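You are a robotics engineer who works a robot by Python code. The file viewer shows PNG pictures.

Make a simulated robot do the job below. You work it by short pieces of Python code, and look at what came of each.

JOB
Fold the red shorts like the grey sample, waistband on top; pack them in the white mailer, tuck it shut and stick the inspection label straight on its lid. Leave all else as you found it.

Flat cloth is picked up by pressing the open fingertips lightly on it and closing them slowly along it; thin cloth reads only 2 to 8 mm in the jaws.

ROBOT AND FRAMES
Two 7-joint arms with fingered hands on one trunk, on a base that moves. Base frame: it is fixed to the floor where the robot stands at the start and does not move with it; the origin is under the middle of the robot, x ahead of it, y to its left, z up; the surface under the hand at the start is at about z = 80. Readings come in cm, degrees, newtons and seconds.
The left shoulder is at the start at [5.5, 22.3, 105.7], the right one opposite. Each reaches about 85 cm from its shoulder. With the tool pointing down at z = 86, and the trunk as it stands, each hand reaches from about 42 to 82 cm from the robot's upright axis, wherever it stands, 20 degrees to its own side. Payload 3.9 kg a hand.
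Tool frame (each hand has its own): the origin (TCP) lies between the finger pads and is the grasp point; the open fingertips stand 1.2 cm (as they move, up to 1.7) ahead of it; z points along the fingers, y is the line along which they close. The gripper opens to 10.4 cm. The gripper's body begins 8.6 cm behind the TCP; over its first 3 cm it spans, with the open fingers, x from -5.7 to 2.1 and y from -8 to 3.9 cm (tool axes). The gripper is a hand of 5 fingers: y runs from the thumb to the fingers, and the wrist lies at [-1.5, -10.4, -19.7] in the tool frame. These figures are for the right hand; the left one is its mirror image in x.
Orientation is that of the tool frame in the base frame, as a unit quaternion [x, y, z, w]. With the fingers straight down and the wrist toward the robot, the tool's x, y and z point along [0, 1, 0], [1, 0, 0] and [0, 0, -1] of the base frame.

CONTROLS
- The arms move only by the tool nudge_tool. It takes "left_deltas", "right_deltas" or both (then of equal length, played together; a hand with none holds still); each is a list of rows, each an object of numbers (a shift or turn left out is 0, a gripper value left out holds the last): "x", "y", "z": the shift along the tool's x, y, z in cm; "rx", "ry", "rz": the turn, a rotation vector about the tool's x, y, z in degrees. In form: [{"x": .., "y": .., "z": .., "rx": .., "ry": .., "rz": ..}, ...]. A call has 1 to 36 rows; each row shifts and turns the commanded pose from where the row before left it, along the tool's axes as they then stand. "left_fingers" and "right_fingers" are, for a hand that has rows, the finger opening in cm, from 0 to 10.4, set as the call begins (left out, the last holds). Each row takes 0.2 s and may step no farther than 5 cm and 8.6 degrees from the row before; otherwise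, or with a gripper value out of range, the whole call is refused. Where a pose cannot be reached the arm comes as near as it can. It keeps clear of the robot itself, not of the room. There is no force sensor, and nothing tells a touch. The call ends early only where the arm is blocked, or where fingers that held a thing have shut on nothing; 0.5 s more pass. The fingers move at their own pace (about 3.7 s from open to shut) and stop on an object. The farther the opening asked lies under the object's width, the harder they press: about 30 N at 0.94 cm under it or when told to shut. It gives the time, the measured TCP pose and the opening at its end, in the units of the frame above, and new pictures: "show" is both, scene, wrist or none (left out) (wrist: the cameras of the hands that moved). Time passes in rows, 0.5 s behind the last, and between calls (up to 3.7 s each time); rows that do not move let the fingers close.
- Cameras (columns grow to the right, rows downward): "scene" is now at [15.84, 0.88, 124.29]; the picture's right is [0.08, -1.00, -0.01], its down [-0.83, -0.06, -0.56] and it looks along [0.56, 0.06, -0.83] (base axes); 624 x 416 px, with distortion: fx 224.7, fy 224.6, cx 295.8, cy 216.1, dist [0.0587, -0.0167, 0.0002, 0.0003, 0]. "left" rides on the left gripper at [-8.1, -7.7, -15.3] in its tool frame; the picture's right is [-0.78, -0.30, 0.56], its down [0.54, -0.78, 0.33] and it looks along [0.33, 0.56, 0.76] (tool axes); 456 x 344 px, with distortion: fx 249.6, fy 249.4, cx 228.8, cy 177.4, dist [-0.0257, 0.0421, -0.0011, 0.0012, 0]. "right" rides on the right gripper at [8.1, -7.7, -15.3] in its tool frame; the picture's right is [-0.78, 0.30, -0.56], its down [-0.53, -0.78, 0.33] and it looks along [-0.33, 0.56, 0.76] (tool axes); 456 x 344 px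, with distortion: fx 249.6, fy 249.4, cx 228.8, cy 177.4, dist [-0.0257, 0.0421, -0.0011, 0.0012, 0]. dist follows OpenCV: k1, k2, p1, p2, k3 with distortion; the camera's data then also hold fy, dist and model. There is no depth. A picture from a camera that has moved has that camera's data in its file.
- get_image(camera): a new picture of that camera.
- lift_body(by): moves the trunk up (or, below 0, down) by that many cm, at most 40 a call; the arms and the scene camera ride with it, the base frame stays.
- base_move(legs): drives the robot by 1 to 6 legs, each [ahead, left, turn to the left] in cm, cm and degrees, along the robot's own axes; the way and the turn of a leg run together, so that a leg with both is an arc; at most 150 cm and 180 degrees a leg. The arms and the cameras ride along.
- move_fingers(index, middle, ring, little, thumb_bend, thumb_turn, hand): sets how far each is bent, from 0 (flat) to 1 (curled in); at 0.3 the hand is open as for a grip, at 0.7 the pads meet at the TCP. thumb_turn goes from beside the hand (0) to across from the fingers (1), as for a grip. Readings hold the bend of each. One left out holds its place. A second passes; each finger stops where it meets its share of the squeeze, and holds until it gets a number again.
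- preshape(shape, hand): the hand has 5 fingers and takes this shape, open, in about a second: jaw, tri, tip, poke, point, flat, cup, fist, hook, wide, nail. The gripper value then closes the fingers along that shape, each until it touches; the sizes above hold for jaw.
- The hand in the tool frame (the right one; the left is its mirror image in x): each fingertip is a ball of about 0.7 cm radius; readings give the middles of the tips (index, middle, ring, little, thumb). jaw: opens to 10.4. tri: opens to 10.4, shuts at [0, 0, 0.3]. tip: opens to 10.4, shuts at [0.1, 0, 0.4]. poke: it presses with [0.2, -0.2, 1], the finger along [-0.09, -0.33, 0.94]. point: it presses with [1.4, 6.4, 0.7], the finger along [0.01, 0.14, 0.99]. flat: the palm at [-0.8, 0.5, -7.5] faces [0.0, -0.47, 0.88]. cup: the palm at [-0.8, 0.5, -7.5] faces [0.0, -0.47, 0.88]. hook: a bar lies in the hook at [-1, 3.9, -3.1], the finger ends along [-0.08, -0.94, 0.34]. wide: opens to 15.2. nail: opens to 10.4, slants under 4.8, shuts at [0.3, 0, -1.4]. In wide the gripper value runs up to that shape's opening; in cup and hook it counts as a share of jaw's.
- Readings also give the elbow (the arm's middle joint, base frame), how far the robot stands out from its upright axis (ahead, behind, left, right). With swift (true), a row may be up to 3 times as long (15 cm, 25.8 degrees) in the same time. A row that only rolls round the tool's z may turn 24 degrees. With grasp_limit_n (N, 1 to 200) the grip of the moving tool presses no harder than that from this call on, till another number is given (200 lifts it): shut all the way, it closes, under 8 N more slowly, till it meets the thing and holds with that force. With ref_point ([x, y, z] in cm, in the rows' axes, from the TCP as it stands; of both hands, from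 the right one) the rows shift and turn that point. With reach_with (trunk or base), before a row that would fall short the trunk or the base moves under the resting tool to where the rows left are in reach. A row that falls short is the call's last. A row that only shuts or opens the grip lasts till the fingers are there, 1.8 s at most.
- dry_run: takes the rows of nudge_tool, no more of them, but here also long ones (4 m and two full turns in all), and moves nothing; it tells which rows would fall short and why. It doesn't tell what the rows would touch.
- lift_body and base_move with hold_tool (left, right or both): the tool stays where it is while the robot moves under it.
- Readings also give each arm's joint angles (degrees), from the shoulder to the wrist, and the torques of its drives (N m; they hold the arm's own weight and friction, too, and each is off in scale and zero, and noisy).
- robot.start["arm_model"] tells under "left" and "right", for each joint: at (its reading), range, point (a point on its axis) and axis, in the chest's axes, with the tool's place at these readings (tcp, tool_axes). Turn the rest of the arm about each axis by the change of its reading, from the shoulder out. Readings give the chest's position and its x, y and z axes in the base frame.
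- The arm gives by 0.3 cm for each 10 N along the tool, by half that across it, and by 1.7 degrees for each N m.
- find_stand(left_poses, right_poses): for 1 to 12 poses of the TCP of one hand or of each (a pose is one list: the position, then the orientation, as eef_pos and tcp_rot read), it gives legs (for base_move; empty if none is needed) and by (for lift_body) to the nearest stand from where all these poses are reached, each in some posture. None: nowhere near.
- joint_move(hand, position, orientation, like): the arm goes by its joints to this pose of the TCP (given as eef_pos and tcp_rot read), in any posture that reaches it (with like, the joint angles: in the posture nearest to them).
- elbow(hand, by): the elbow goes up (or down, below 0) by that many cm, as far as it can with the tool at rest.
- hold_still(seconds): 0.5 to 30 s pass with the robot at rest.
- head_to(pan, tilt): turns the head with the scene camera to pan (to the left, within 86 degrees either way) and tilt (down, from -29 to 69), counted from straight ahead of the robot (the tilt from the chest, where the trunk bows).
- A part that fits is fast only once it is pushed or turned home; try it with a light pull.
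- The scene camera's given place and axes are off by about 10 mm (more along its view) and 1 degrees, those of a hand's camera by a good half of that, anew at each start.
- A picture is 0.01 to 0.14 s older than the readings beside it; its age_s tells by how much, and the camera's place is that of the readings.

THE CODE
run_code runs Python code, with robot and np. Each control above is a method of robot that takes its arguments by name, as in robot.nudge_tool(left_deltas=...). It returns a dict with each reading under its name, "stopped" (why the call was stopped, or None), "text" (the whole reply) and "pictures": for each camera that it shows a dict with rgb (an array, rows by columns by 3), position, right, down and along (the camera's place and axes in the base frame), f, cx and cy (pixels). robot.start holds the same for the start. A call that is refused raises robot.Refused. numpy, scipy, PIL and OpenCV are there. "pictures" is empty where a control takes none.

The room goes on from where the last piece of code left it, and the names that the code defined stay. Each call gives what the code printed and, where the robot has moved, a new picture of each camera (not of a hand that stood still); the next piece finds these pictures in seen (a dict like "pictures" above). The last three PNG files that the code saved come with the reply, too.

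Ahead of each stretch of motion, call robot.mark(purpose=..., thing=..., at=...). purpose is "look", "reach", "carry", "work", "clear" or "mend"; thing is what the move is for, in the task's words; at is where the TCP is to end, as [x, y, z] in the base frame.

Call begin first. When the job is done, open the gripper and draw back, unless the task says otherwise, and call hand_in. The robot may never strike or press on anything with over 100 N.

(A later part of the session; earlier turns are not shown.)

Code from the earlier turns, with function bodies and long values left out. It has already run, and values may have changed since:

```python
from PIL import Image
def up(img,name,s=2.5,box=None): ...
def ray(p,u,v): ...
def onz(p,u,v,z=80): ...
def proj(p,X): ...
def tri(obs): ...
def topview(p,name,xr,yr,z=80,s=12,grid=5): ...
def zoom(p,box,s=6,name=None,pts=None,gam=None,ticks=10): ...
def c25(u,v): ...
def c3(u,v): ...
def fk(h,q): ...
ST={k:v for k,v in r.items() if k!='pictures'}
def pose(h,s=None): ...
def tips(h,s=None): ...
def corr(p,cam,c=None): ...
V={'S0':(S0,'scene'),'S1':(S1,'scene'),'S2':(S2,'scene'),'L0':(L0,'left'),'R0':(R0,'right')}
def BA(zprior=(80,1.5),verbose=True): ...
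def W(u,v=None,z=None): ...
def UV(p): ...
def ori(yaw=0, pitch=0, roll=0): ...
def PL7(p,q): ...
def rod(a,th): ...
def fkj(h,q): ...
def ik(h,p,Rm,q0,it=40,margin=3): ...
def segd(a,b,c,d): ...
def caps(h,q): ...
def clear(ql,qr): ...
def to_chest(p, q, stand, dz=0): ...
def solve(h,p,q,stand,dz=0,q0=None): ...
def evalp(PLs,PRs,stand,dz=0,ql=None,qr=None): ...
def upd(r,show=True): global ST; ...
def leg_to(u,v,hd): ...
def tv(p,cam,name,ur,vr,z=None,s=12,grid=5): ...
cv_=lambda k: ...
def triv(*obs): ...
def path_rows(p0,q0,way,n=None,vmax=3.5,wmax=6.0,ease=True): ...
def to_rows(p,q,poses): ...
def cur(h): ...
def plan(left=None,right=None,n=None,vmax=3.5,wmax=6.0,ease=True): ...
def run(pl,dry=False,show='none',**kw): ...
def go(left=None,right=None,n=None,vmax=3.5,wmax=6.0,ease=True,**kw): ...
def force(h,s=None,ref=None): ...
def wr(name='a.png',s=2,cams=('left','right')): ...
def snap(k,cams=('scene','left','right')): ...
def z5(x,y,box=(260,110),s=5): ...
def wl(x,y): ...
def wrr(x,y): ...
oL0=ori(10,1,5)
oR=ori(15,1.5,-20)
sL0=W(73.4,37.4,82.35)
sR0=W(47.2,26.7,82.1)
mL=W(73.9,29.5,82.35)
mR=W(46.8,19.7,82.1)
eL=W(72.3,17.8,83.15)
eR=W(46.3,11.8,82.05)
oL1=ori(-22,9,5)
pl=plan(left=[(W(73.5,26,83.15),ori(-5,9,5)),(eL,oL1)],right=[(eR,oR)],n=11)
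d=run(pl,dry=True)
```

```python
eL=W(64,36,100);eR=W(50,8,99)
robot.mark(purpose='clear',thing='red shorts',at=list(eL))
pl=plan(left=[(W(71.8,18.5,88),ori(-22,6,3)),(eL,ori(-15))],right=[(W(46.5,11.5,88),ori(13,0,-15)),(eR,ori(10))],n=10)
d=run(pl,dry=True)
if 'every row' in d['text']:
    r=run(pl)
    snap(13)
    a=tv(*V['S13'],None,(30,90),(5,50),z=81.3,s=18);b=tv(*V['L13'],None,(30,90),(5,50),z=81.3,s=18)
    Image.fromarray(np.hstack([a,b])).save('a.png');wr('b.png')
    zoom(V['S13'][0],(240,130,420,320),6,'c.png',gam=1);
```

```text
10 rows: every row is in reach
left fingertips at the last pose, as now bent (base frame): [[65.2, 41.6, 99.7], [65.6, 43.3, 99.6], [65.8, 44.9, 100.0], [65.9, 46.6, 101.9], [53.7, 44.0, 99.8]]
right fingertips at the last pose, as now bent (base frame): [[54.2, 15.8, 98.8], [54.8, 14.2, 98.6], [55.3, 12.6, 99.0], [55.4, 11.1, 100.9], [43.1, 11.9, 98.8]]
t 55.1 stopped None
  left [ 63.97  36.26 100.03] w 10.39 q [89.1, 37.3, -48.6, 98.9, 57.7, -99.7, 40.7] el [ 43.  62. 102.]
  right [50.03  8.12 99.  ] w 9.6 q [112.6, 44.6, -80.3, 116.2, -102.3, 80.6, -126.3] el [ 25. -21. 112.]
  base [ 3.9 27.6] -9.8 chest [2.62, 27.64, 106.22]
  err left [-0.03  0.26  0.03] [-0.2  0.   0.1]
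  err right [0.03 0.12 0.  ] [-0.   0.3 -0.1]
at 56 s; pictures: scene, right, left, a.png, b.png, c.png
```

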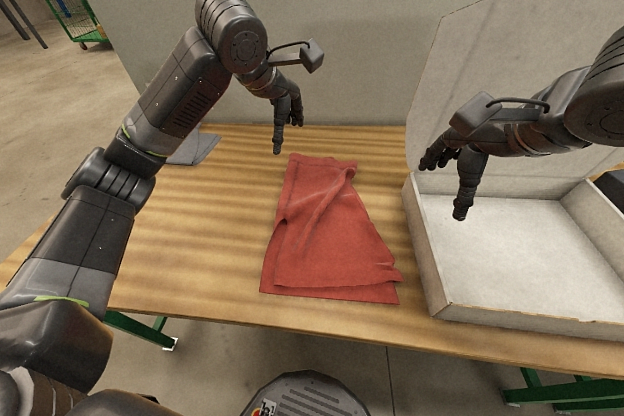

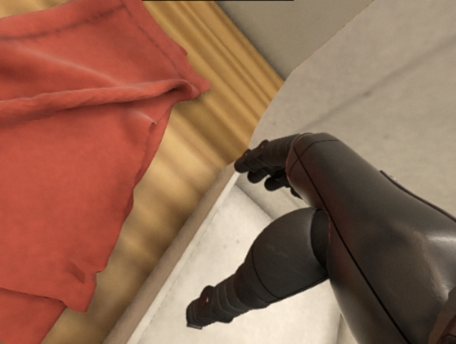

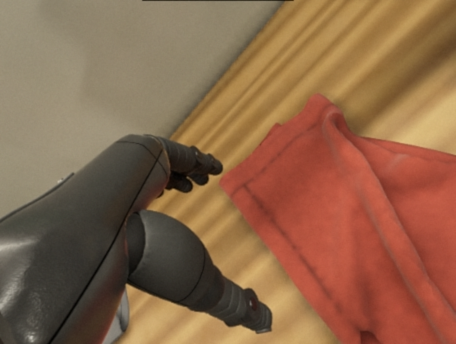

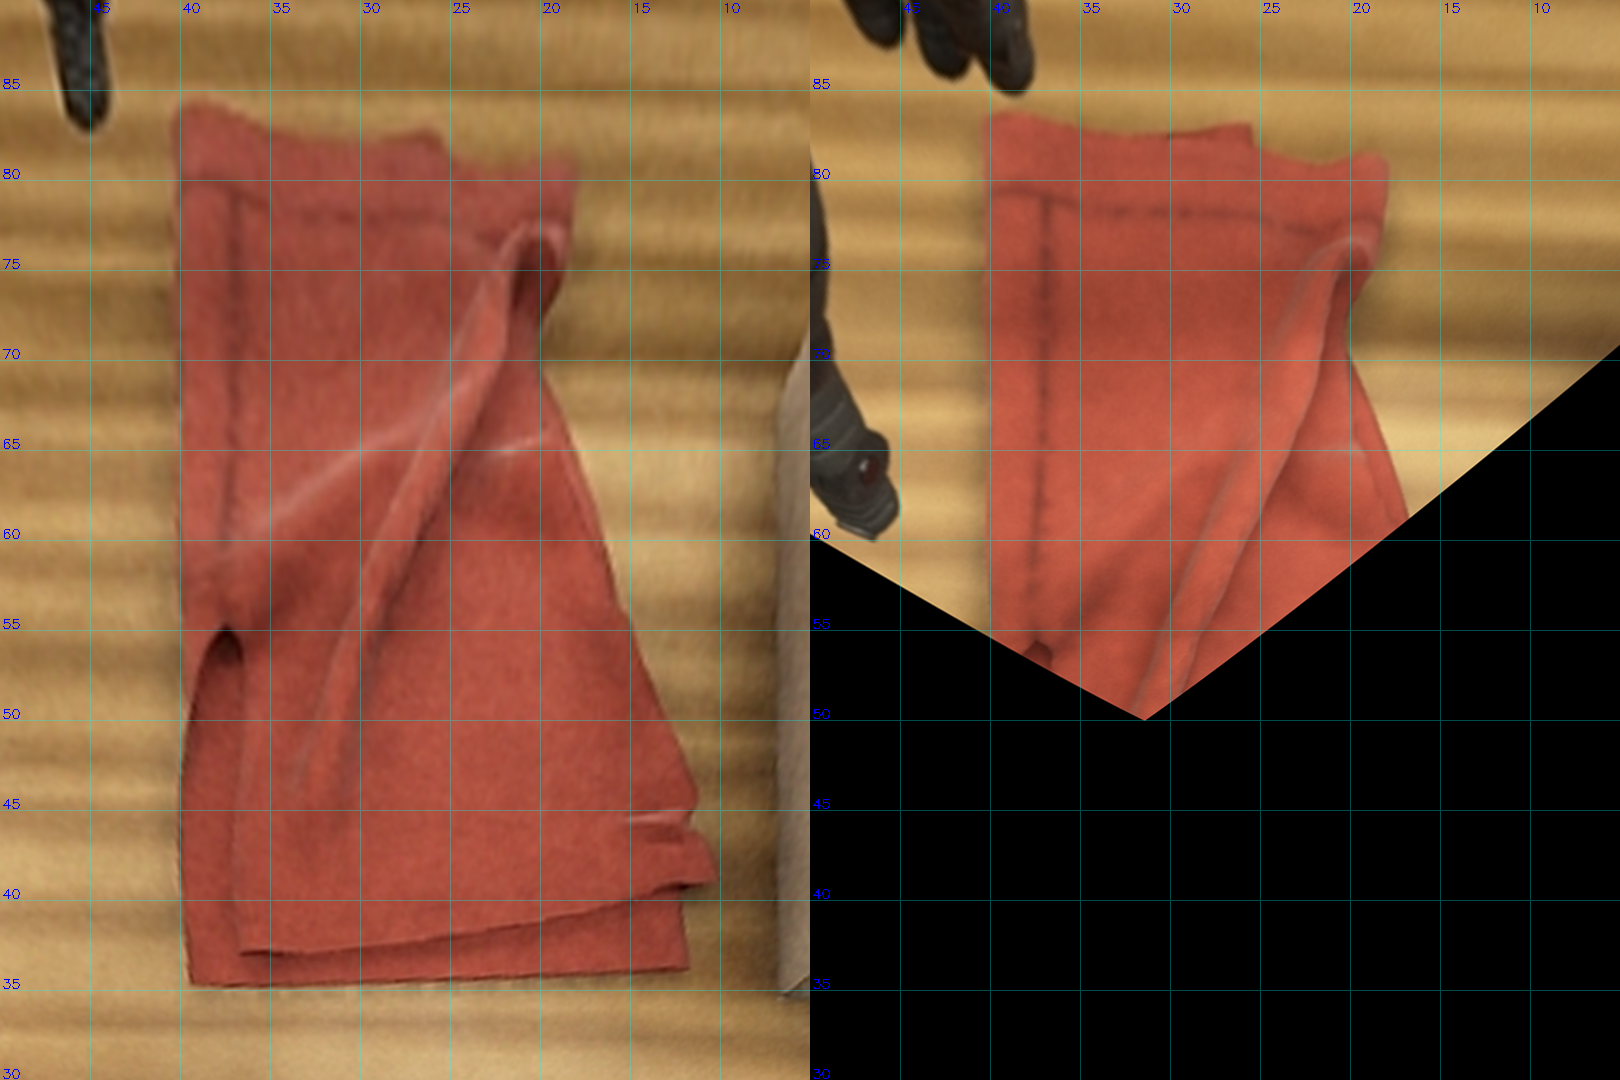

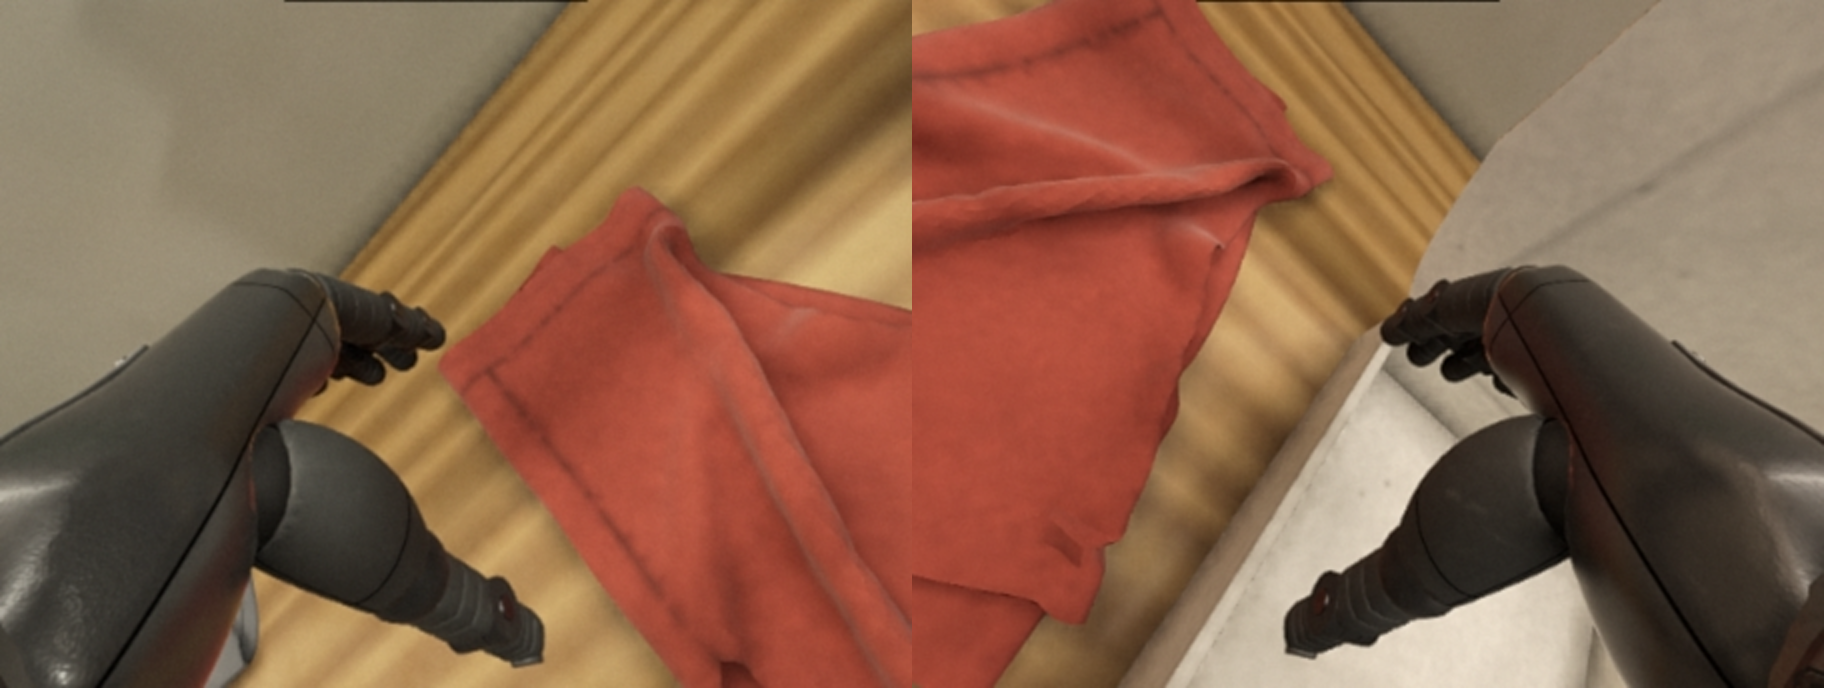

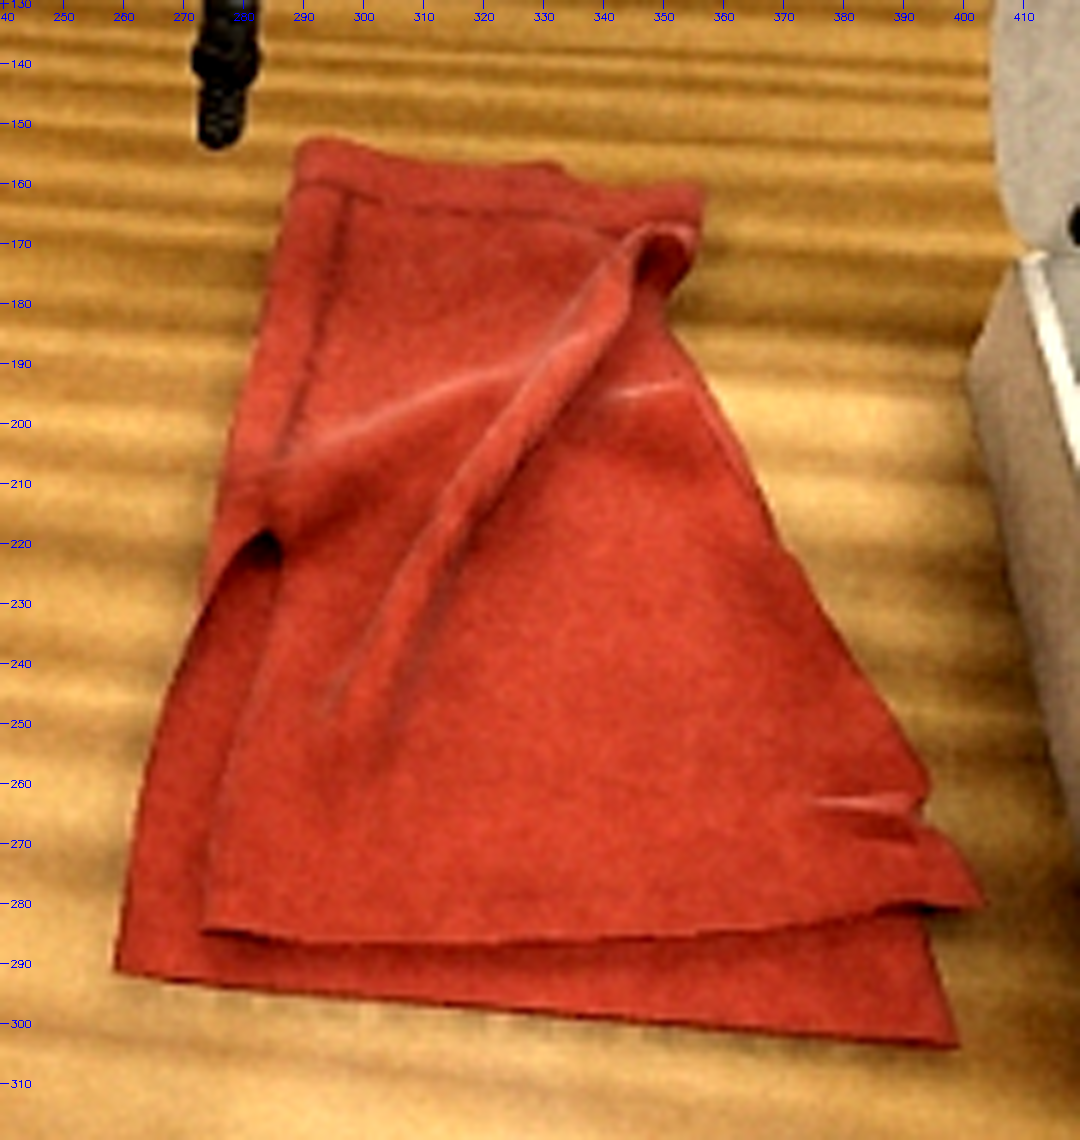

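```python
Image.fromarray(np.hstack([zoom(V['S13'][0],(390,0,510,200),5,gam=1),zoom(V['S9'][0],(405,0,525,200),5,gam=1)])).save('a.png')
print('flap tip',triv(('S1',(492,47)),('S2',(207.5,157)),('S5',c25(1162,19)),('S13',(442,17))))
def z6(x,y): return z5(x,y,(240,130),6)
print('top waist corner',triv(('S13',z6(703,186)),('L13',wl(640,186)),('R13',wrr(1333,175))))
print('low waist corner',triv(('S13',z6(555,161)),('L13',wl(555,246)),('R13',wrr(1284,102))))
print('seam T',triv(('S13',z6(347,197)),('L13',wl(489,372)),('R13',wrr(1158,10))))
print('ridge end',triv(('S13',z6(655,236)),('L13',wl(666,232)),('R13',wrr(1280,172))))
print('crotch',triv(('S13',z6(268,530)),('L13',wl(722,659))))
zoom(V['L13'][0],(210,80,400,260),6,'b.png',gam=1);
```

```text
flap tip (array([ 68.1,  11.4, 117.4]), [0.08, 0.05, 0.05, 0.04])
top waist corner (array([80.7, 17.8, 81.3]), [0.26, 0.07, 0.2])
low waist corner (array([82.8, 25.7, 81.3]), [0.23, 0.19, 0.05])
seam T (array([78.5, 36.9, 81.7]), [0.08, 0.05, 0.07])
ridge end (array([74.5, 20.6, 82.9]), [0.18, 0.45, 0.38])
crotch (array([54.5, 37.2, 82.2]), [0.05, 0.05])
at 56 s; pictures: a.png, b.png
```

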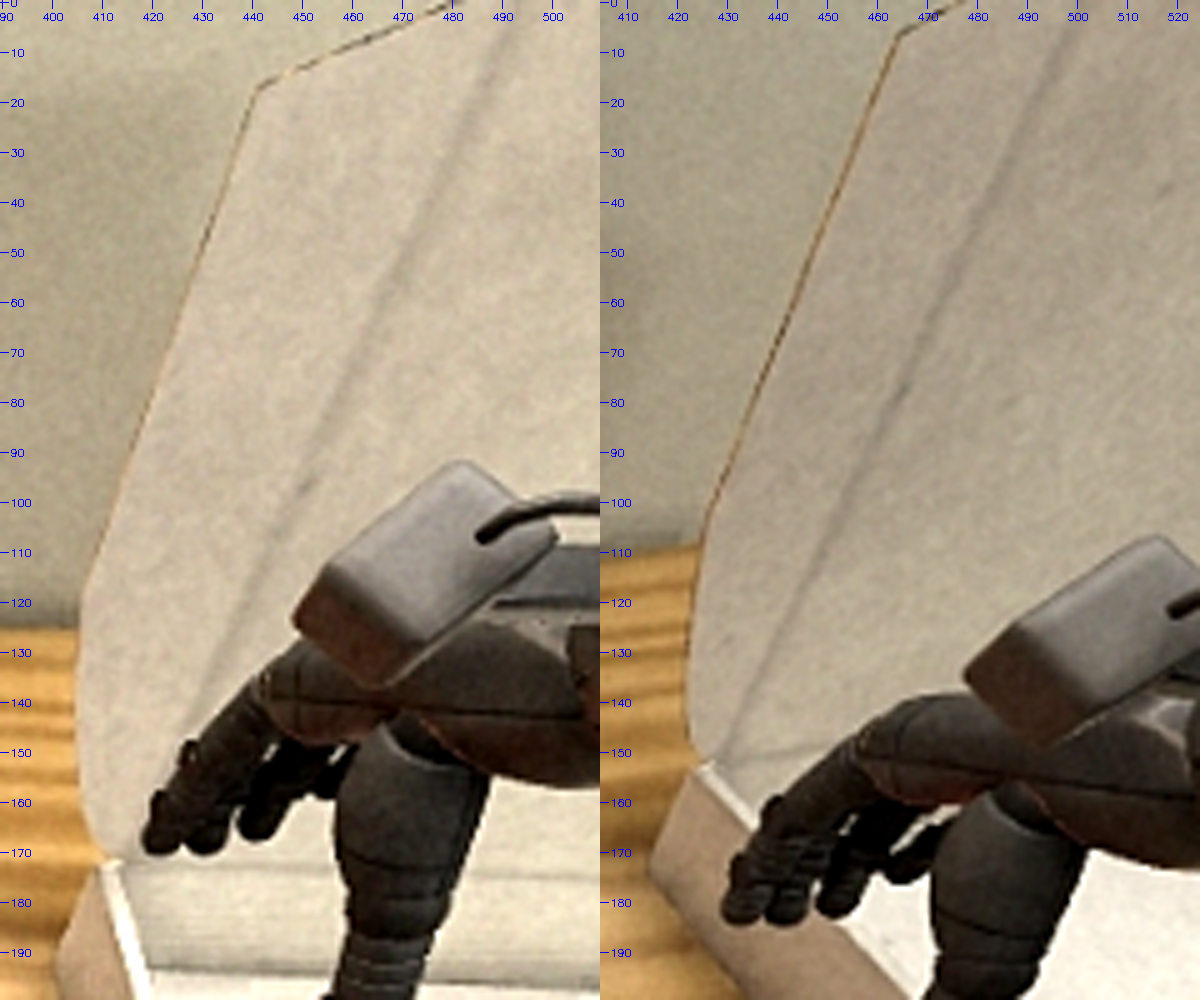

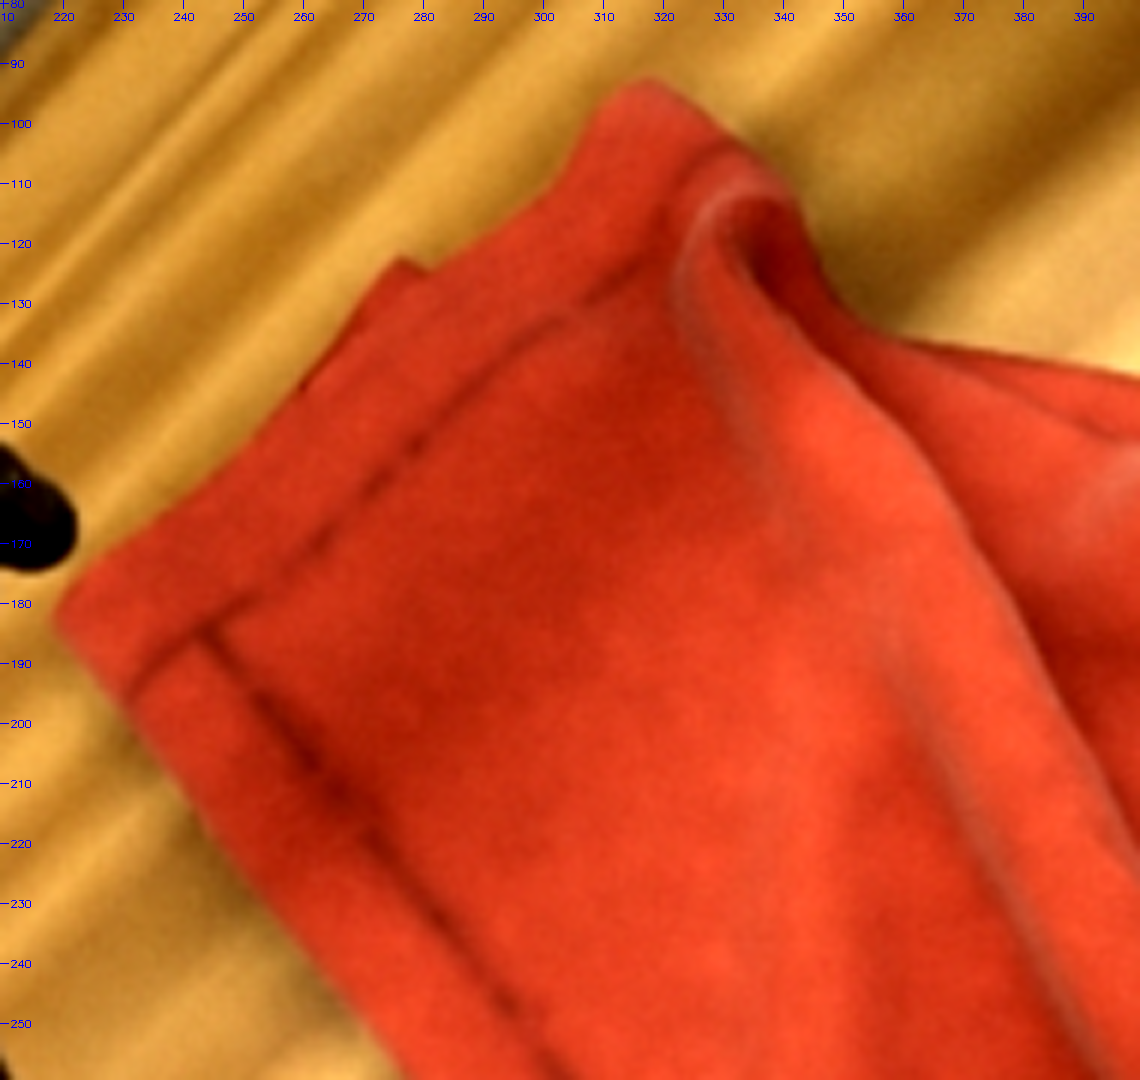

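```python
oL=ori(-22,0,-6);gL=W(80.0,20.4,80.95)
print('cam',UV(gL+oL.apply([-8.1,-7.7,-15.3])))
robot.mark(purpose='mend',thing='upper waistband corner of the red shorts',at=list(gL))
pl=plan(left=[(W(77,25,90),ori(-22,0,-6)),(gL+W(0.3,0,3.5),oL),(gL,oL)],n=14)
d=run(pl,dry=True)
if 'every row' in d['text']:
    r=run(pl,left_fingers=4.5)
    print(UV(tips('left')).round(2).tolist())
    wr()
```

```text
cam [70.44209609 17.29825483 97.01286555]
14 rows: every row is in reach
left fingertips at the last pose, as now bent (base frame): [[82.6, 27.2, 80.8], [83.2, 28.8, 80.5], [83.6, 30.3, 80.7], [83.9, 32.2, 82.4], [71.5, 30.9, 80.8]]
t 59.5 stopped None
  left [80.06 20.48 81.36] w 4.55 q [86.5, 0.9, -52.6, 28.1, 50.2, -57.1, 11.3] el [ 45.  42. 100.]
  right [49.99  8.07 99.07] w 9.6 q [112.7, 44.6, -80.3, 116.1, -102.3, 80.6, -126.2] el [ 25. -21. 112.]
  base [ 3.9 27.6] -9.8 chest [2.57, 27.55, 106.24]
  err left [0.06 0.08 0.41] [-0.  -0.2  0.1]
[[82.58, 18.79, 81.06], [83.32, 20.36, 80.83], [83.85, 21.84, 81.08], [84.65, 23.37, 82.16], [77.32, 21.59, 81.13]]
at 60 s; pictures: scene, left, a.png
```

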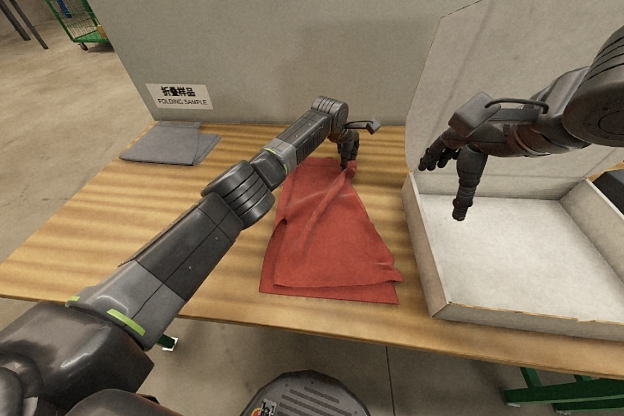

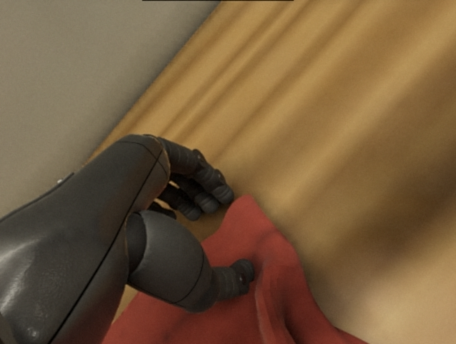

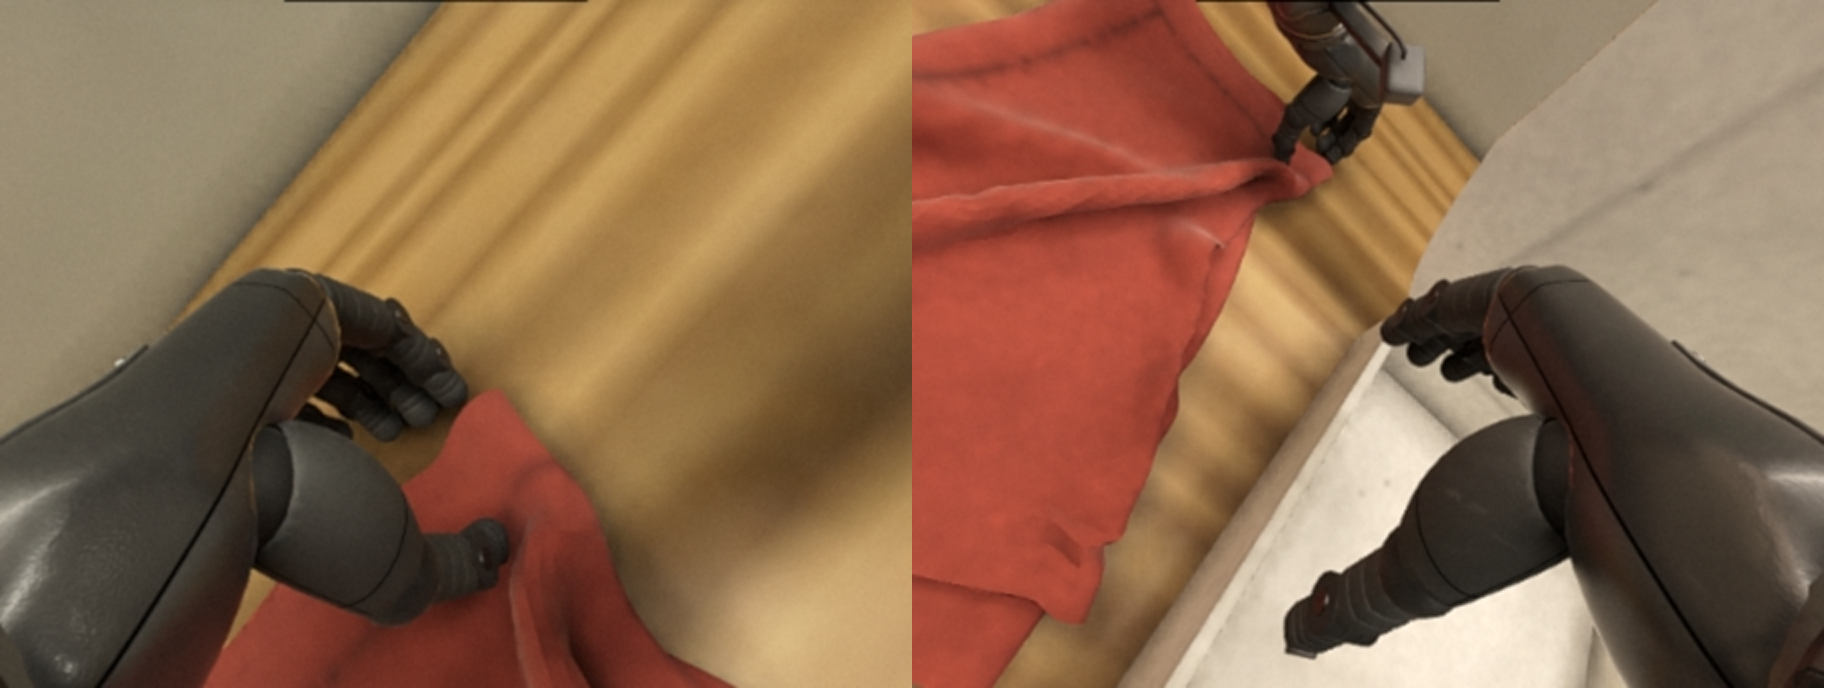

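```python
oL=ori(-22,-3,-4)
pl=plan(left=[(gL,oL)],n=2);pl['left']+=[pl['left'][-1]]*8
r=run(pl,left_fingers=0)
print(ST['left_fingertips']);wr()
```

```text
t 64.1 stopped None
  left [80.03 20.51 81.3 ] w 0.0 q [92.8, -6.9, -55.6, 8.6, 57.3, -54.5, 2.1] el [ 44.  38. 103.]
  right [50.04  8.05 99.05] w 9.6 q [112.4, 44.5, -80.5, 116.1, -102.5, 80.4, -126.3] el [ 25. -21. 112.]
  base [ 3.9 27.6] -9.8 chest [2.54, 27.53, 106.38]
  err left [0.03 0.11 0.35] [-0.1 -0.  -0. ]
[[-0.56, 0.15, 0.37], [1.09, 0.11, 0.36], [2.65, -0.08, 0.0], [4.29, 0.2, -1.19], [-0.04, -1.71, 0.39]]
at 64 s; pictures: scene, left, a.png
```

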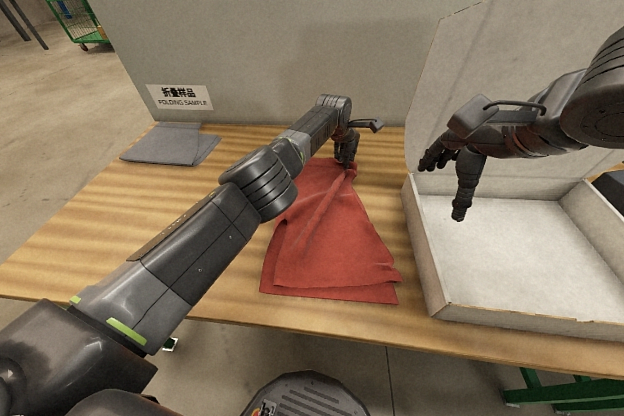

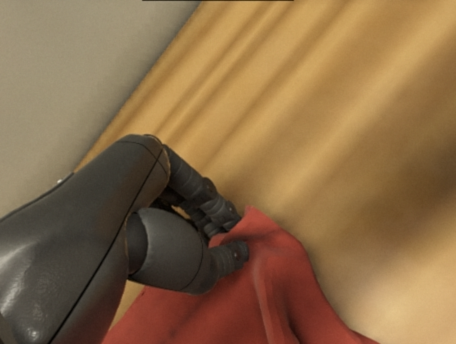

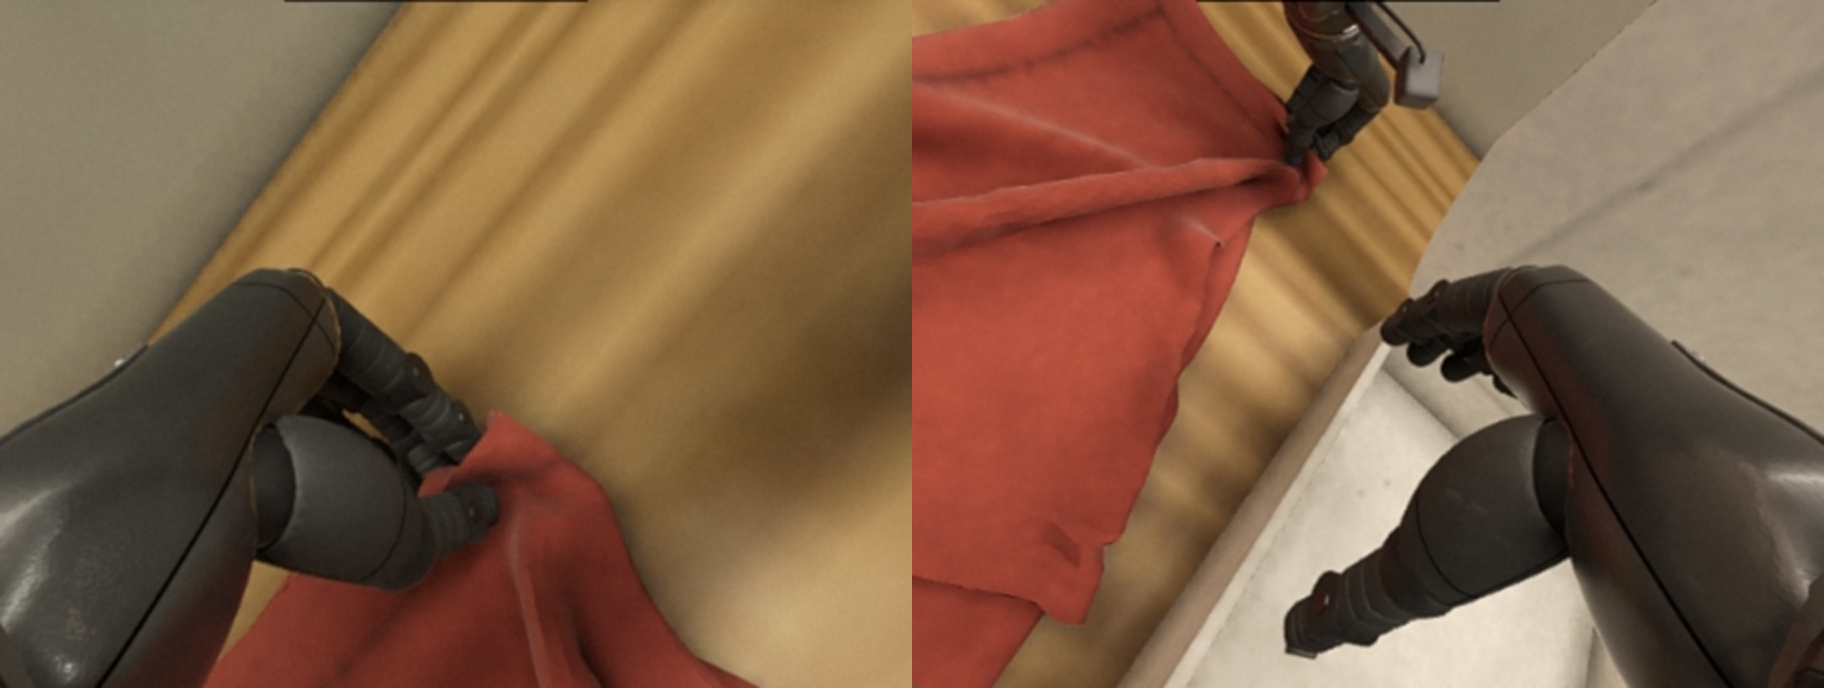

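```python
eL=W(81.2,30,87)
robot.mark(purpose='mend',thing='slide the upper half of the red shorts back over the lower half',at=list(eL))
pl=plan(left=[(W(80,22,84.5),ori(-21,0,-3)),(eL,ori(-15,3,0))],n=9)
d=run(pl,dry=True)
if 'every row' in d['text']:
    r=run(pl)
    snap(14)
    a=tv(*V['S14'],None,(30,90),(5,50),z=81.3,s=18);b=tv(*V['R14'],None,(30,90),(5,50),z=81.3,s=18)
    Image.fromarray(np.hstack([a,b])).save('a.png');wr('b.png')
```

```text
9 rows: every row is in reach
left fingertips at the last pose, as now bent (base frame): [[77.3, 38.3, 86.7], [77.7, 40.0, 86.6], [77.7, 41.7, 87.0], [78.1, 43.2, 88.2], [75.9, 39.2, 86.7]]
t 66.6 stopped None
  left [81.16 30.17 87.1 ] w 0.0 q [89.1, 17.8, -62.9, 50.2, 51.2, -64.5, 24.4] el [ 45.  51. 101.]
  right [50.07  8.11 99.06] w 9.6 q [112.6, 44.6, -80.4, 116.2, -102.4, 80.6, -126.2] el [ 25. -21. 112.]
  base [ 3.9 27.6] -9.8 chest [2.64, 27.61, 106.3]
  err left [-0.04  0.17  0.1 ] [-0.1  0.1 -0.2]
at 68 s; pictures: scene, left, a.png, b.png
```

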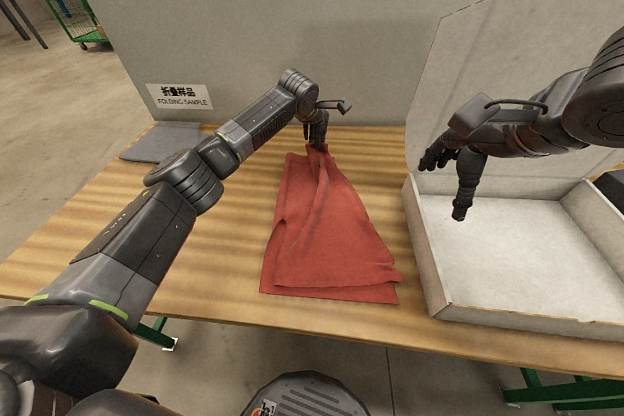

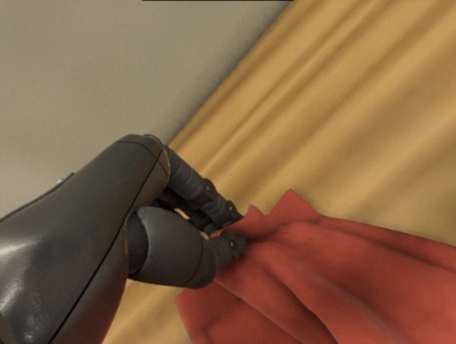

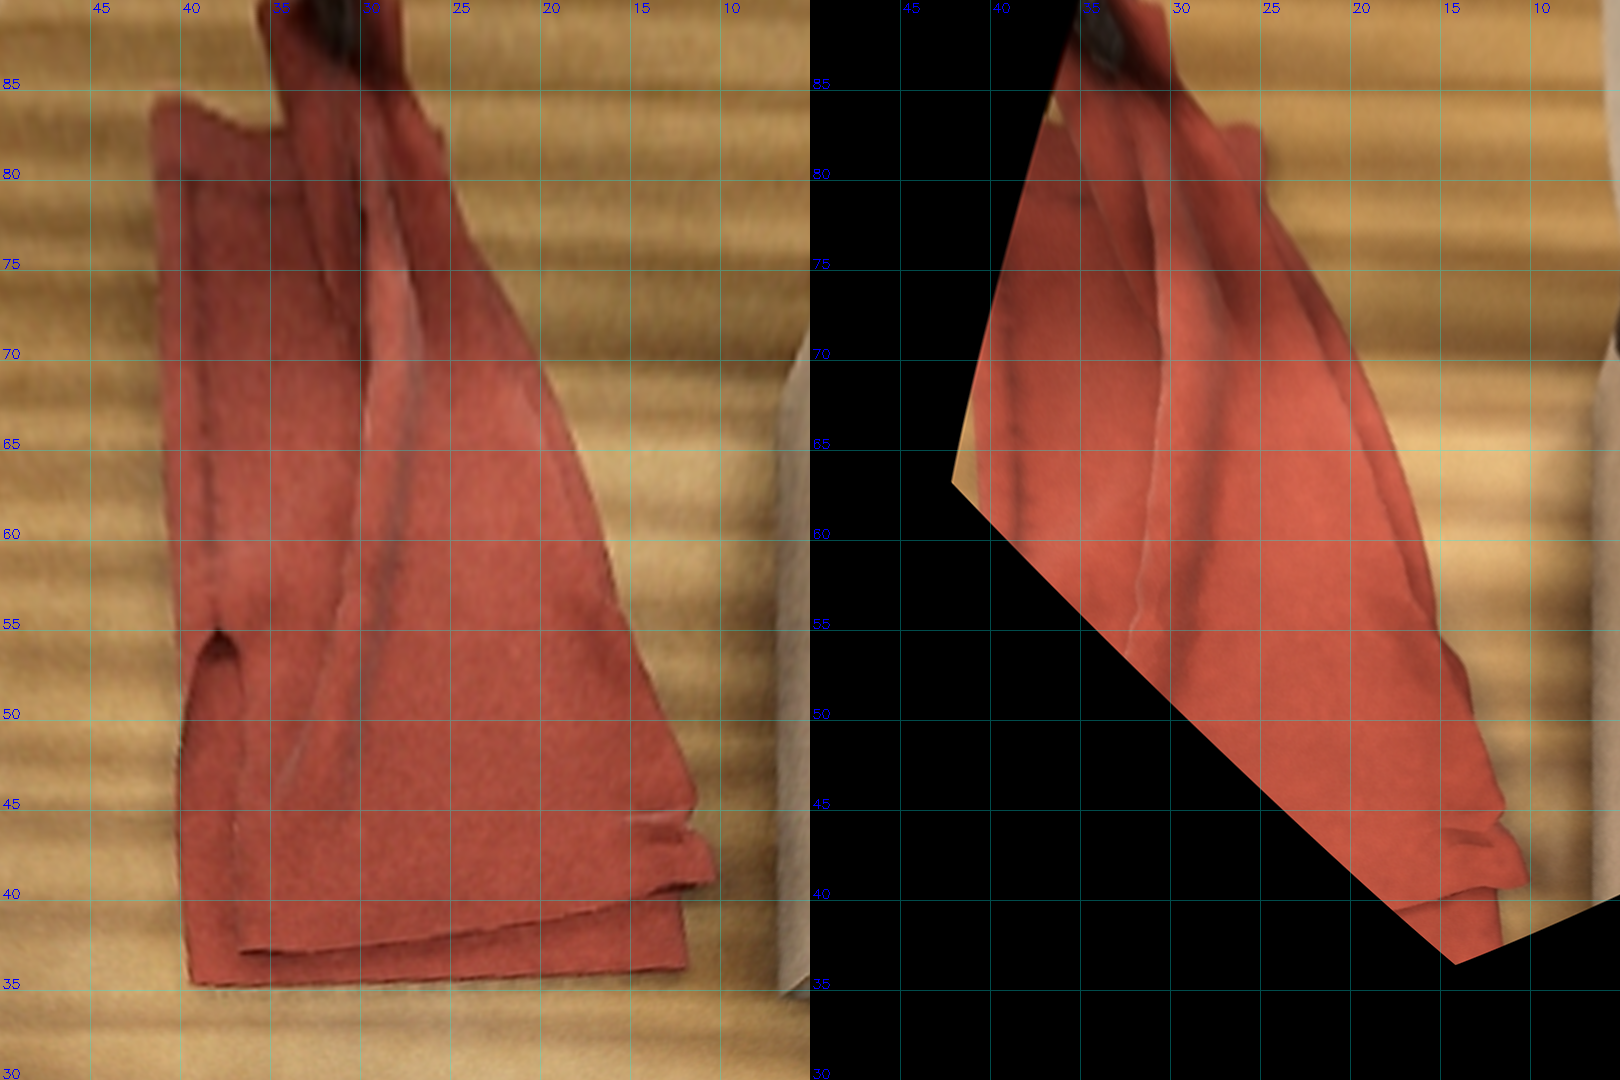

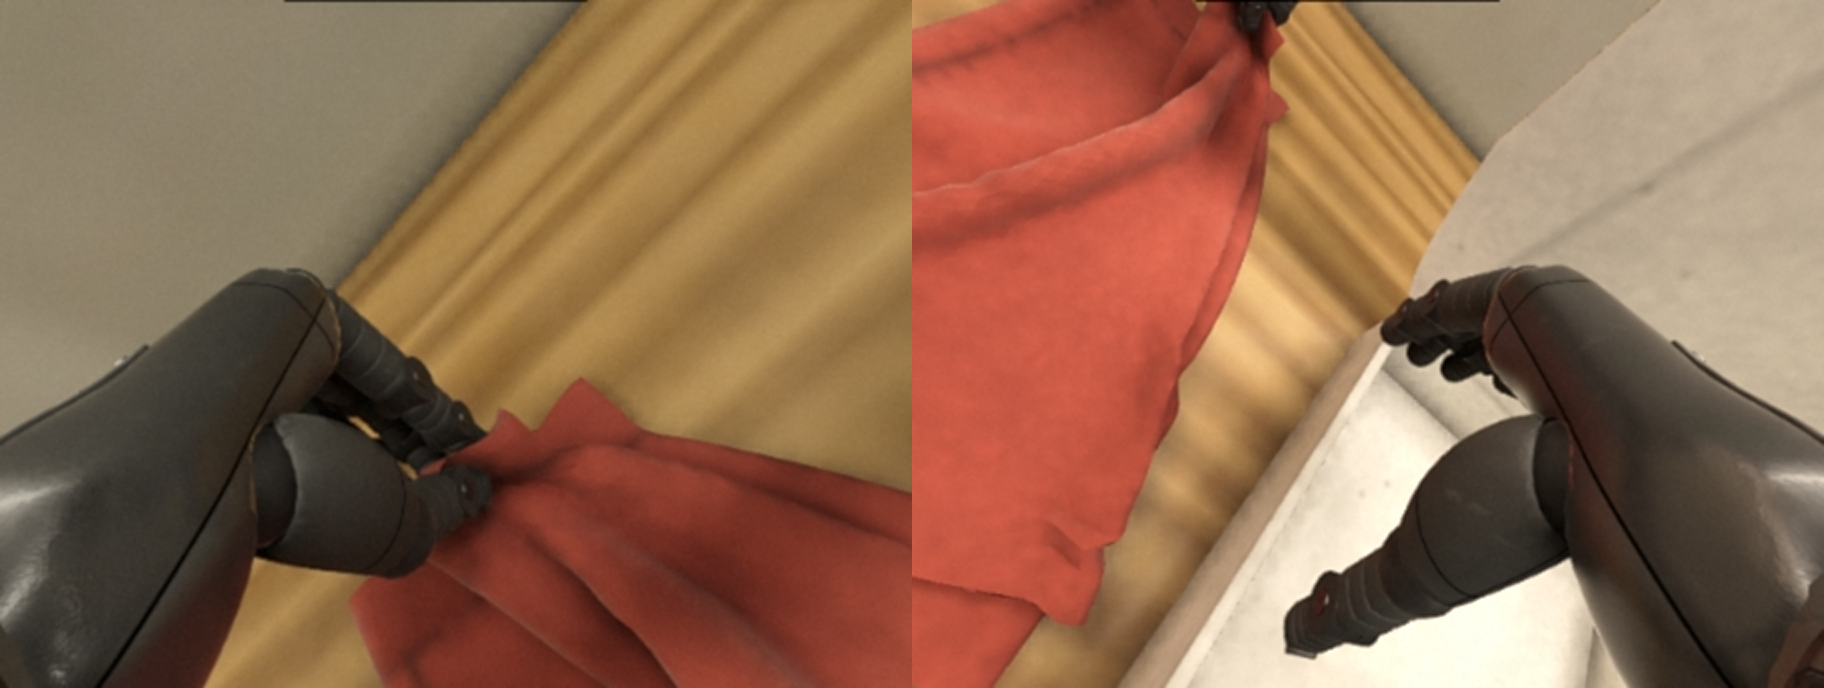

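```python
eL=W(79.5,35,94.5)
r=go(left=[(eL,ori(-15,8,0))],n=6)
snap(15)
a=tv(*V['S15'],None,(30,90),(5,50),z=81.3,s=18);b=tv(*V['R15'],None,(30,90),(5,50),z=81.3,s=18)
Image.fromarray(np.hstack([a,b])).save('a.png');wr('b.png')
```

```text
t 71.2 stopped None
  left [79.51 35.22 94.53] w 0.0 q [92.0, 29.3, -61.2, 66.1, 53.2, -69.7, 27.2] el [ 45.  58. 103.]
  right [50.09  8.14 99.05] w 9.6 q [112.7, 44.5, -80.3, 116.1, -102.3, 80.7, -126.3] el [ 26. -21. 112.]
  base [ 3.9 27.6] -9.8 chest [2.67, 27.63, 106.22]
  err left [0.01 0.22 0.03] [-0.1  0.1  0.1]
at 72 s; pictures: scene, left, a.png, b.png
```

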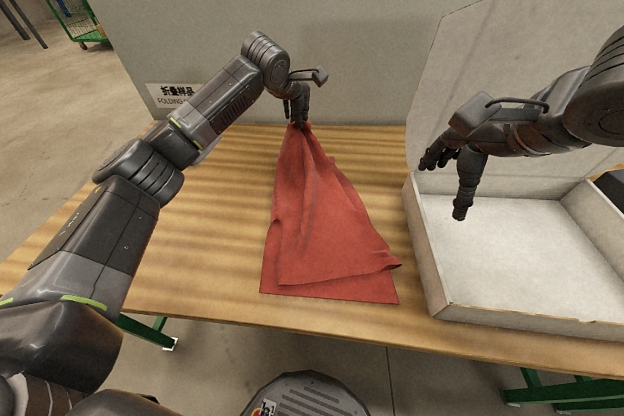

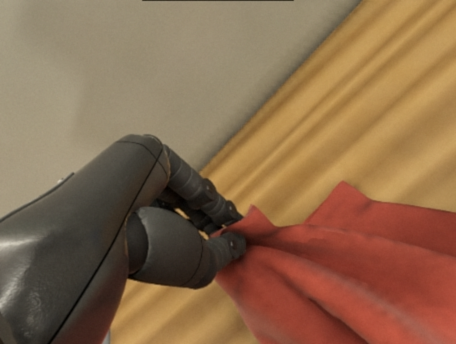

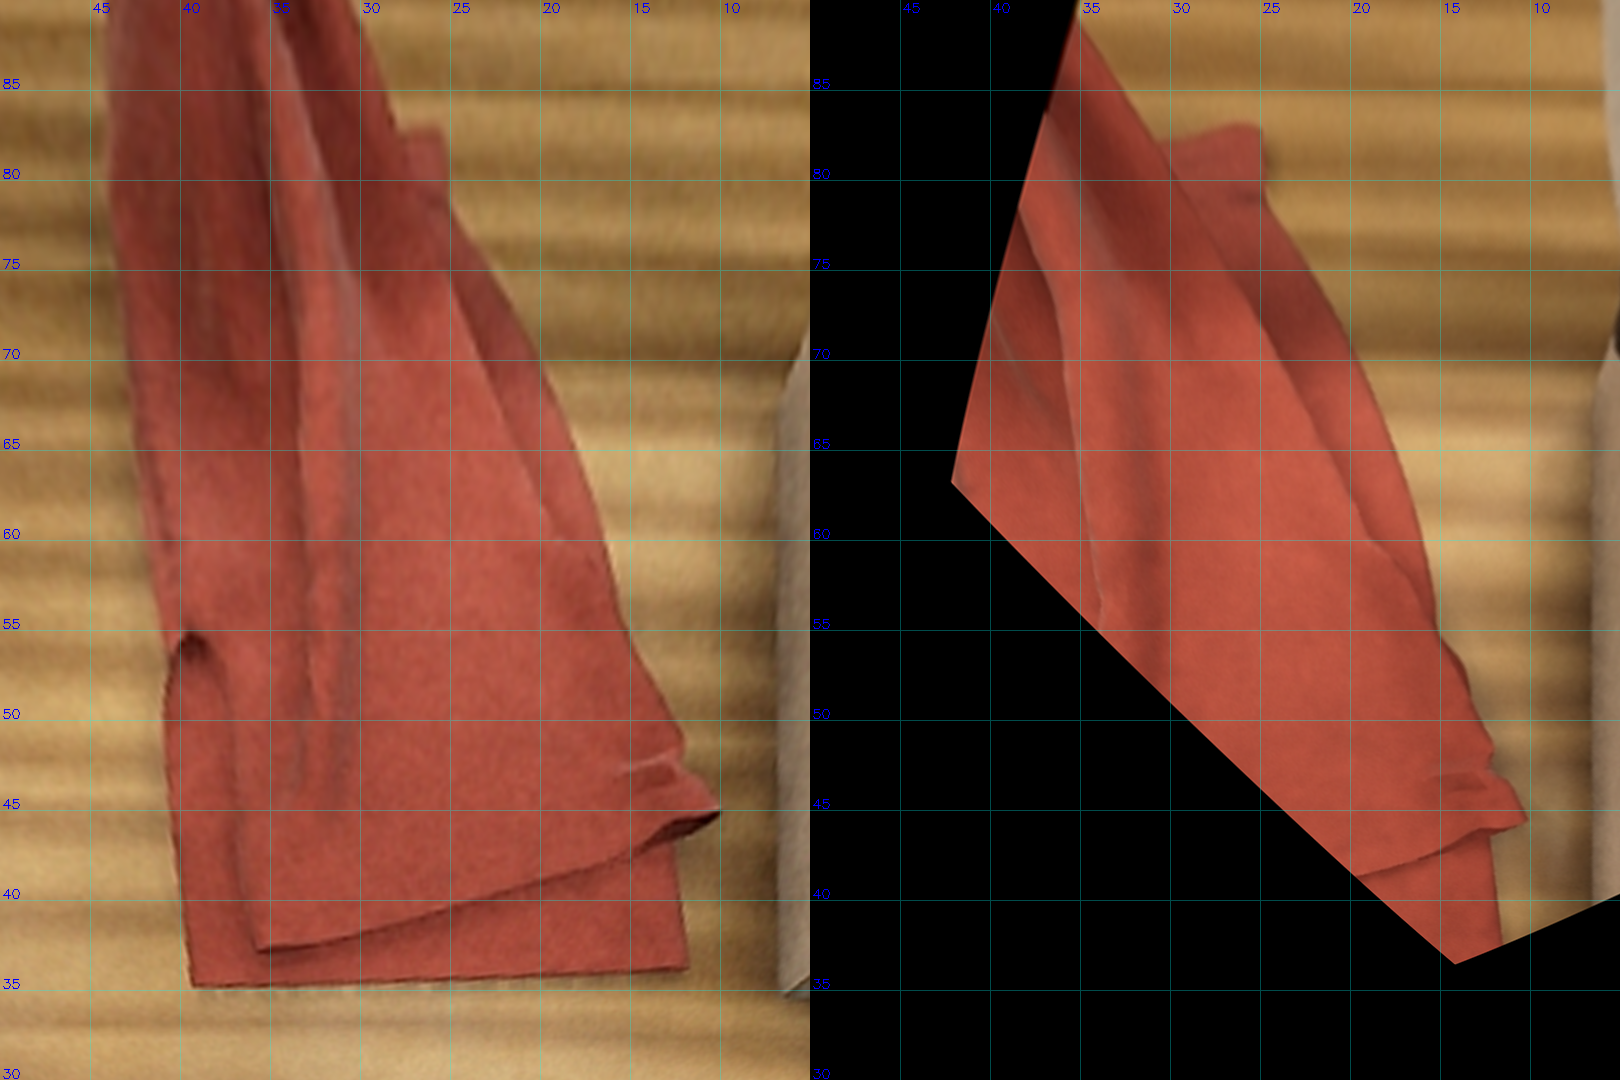

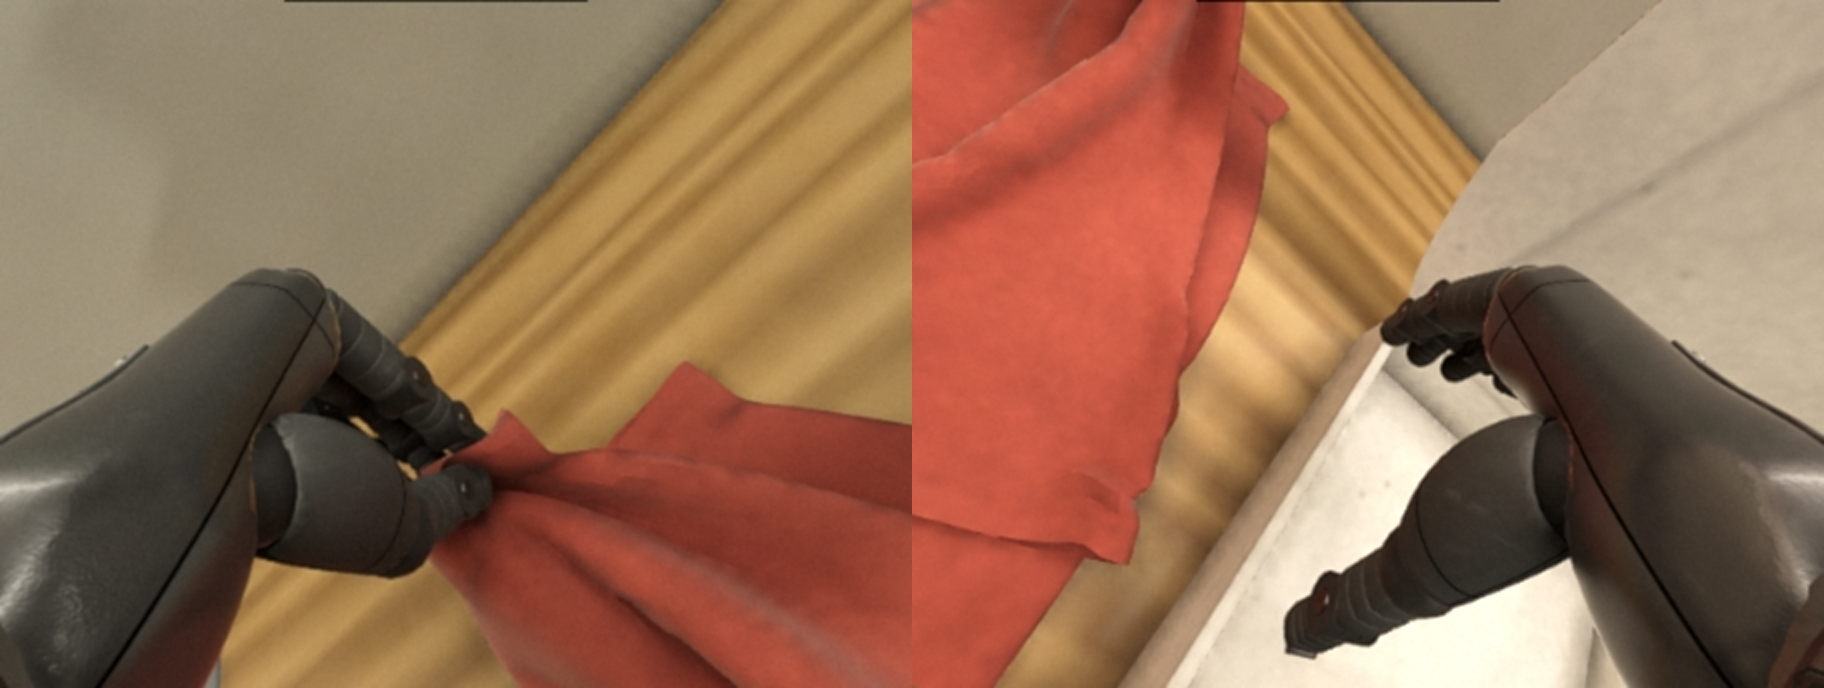

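```python
zoom(V['S15'][0],(350,230,420,310),12,'a.png',gam=1,ticks=5);zoom(V['R15'][0],(50,190,150,310),9,'b.png',gam=1);
```

```text
at 72 s; pictures: a.png, b.png
```

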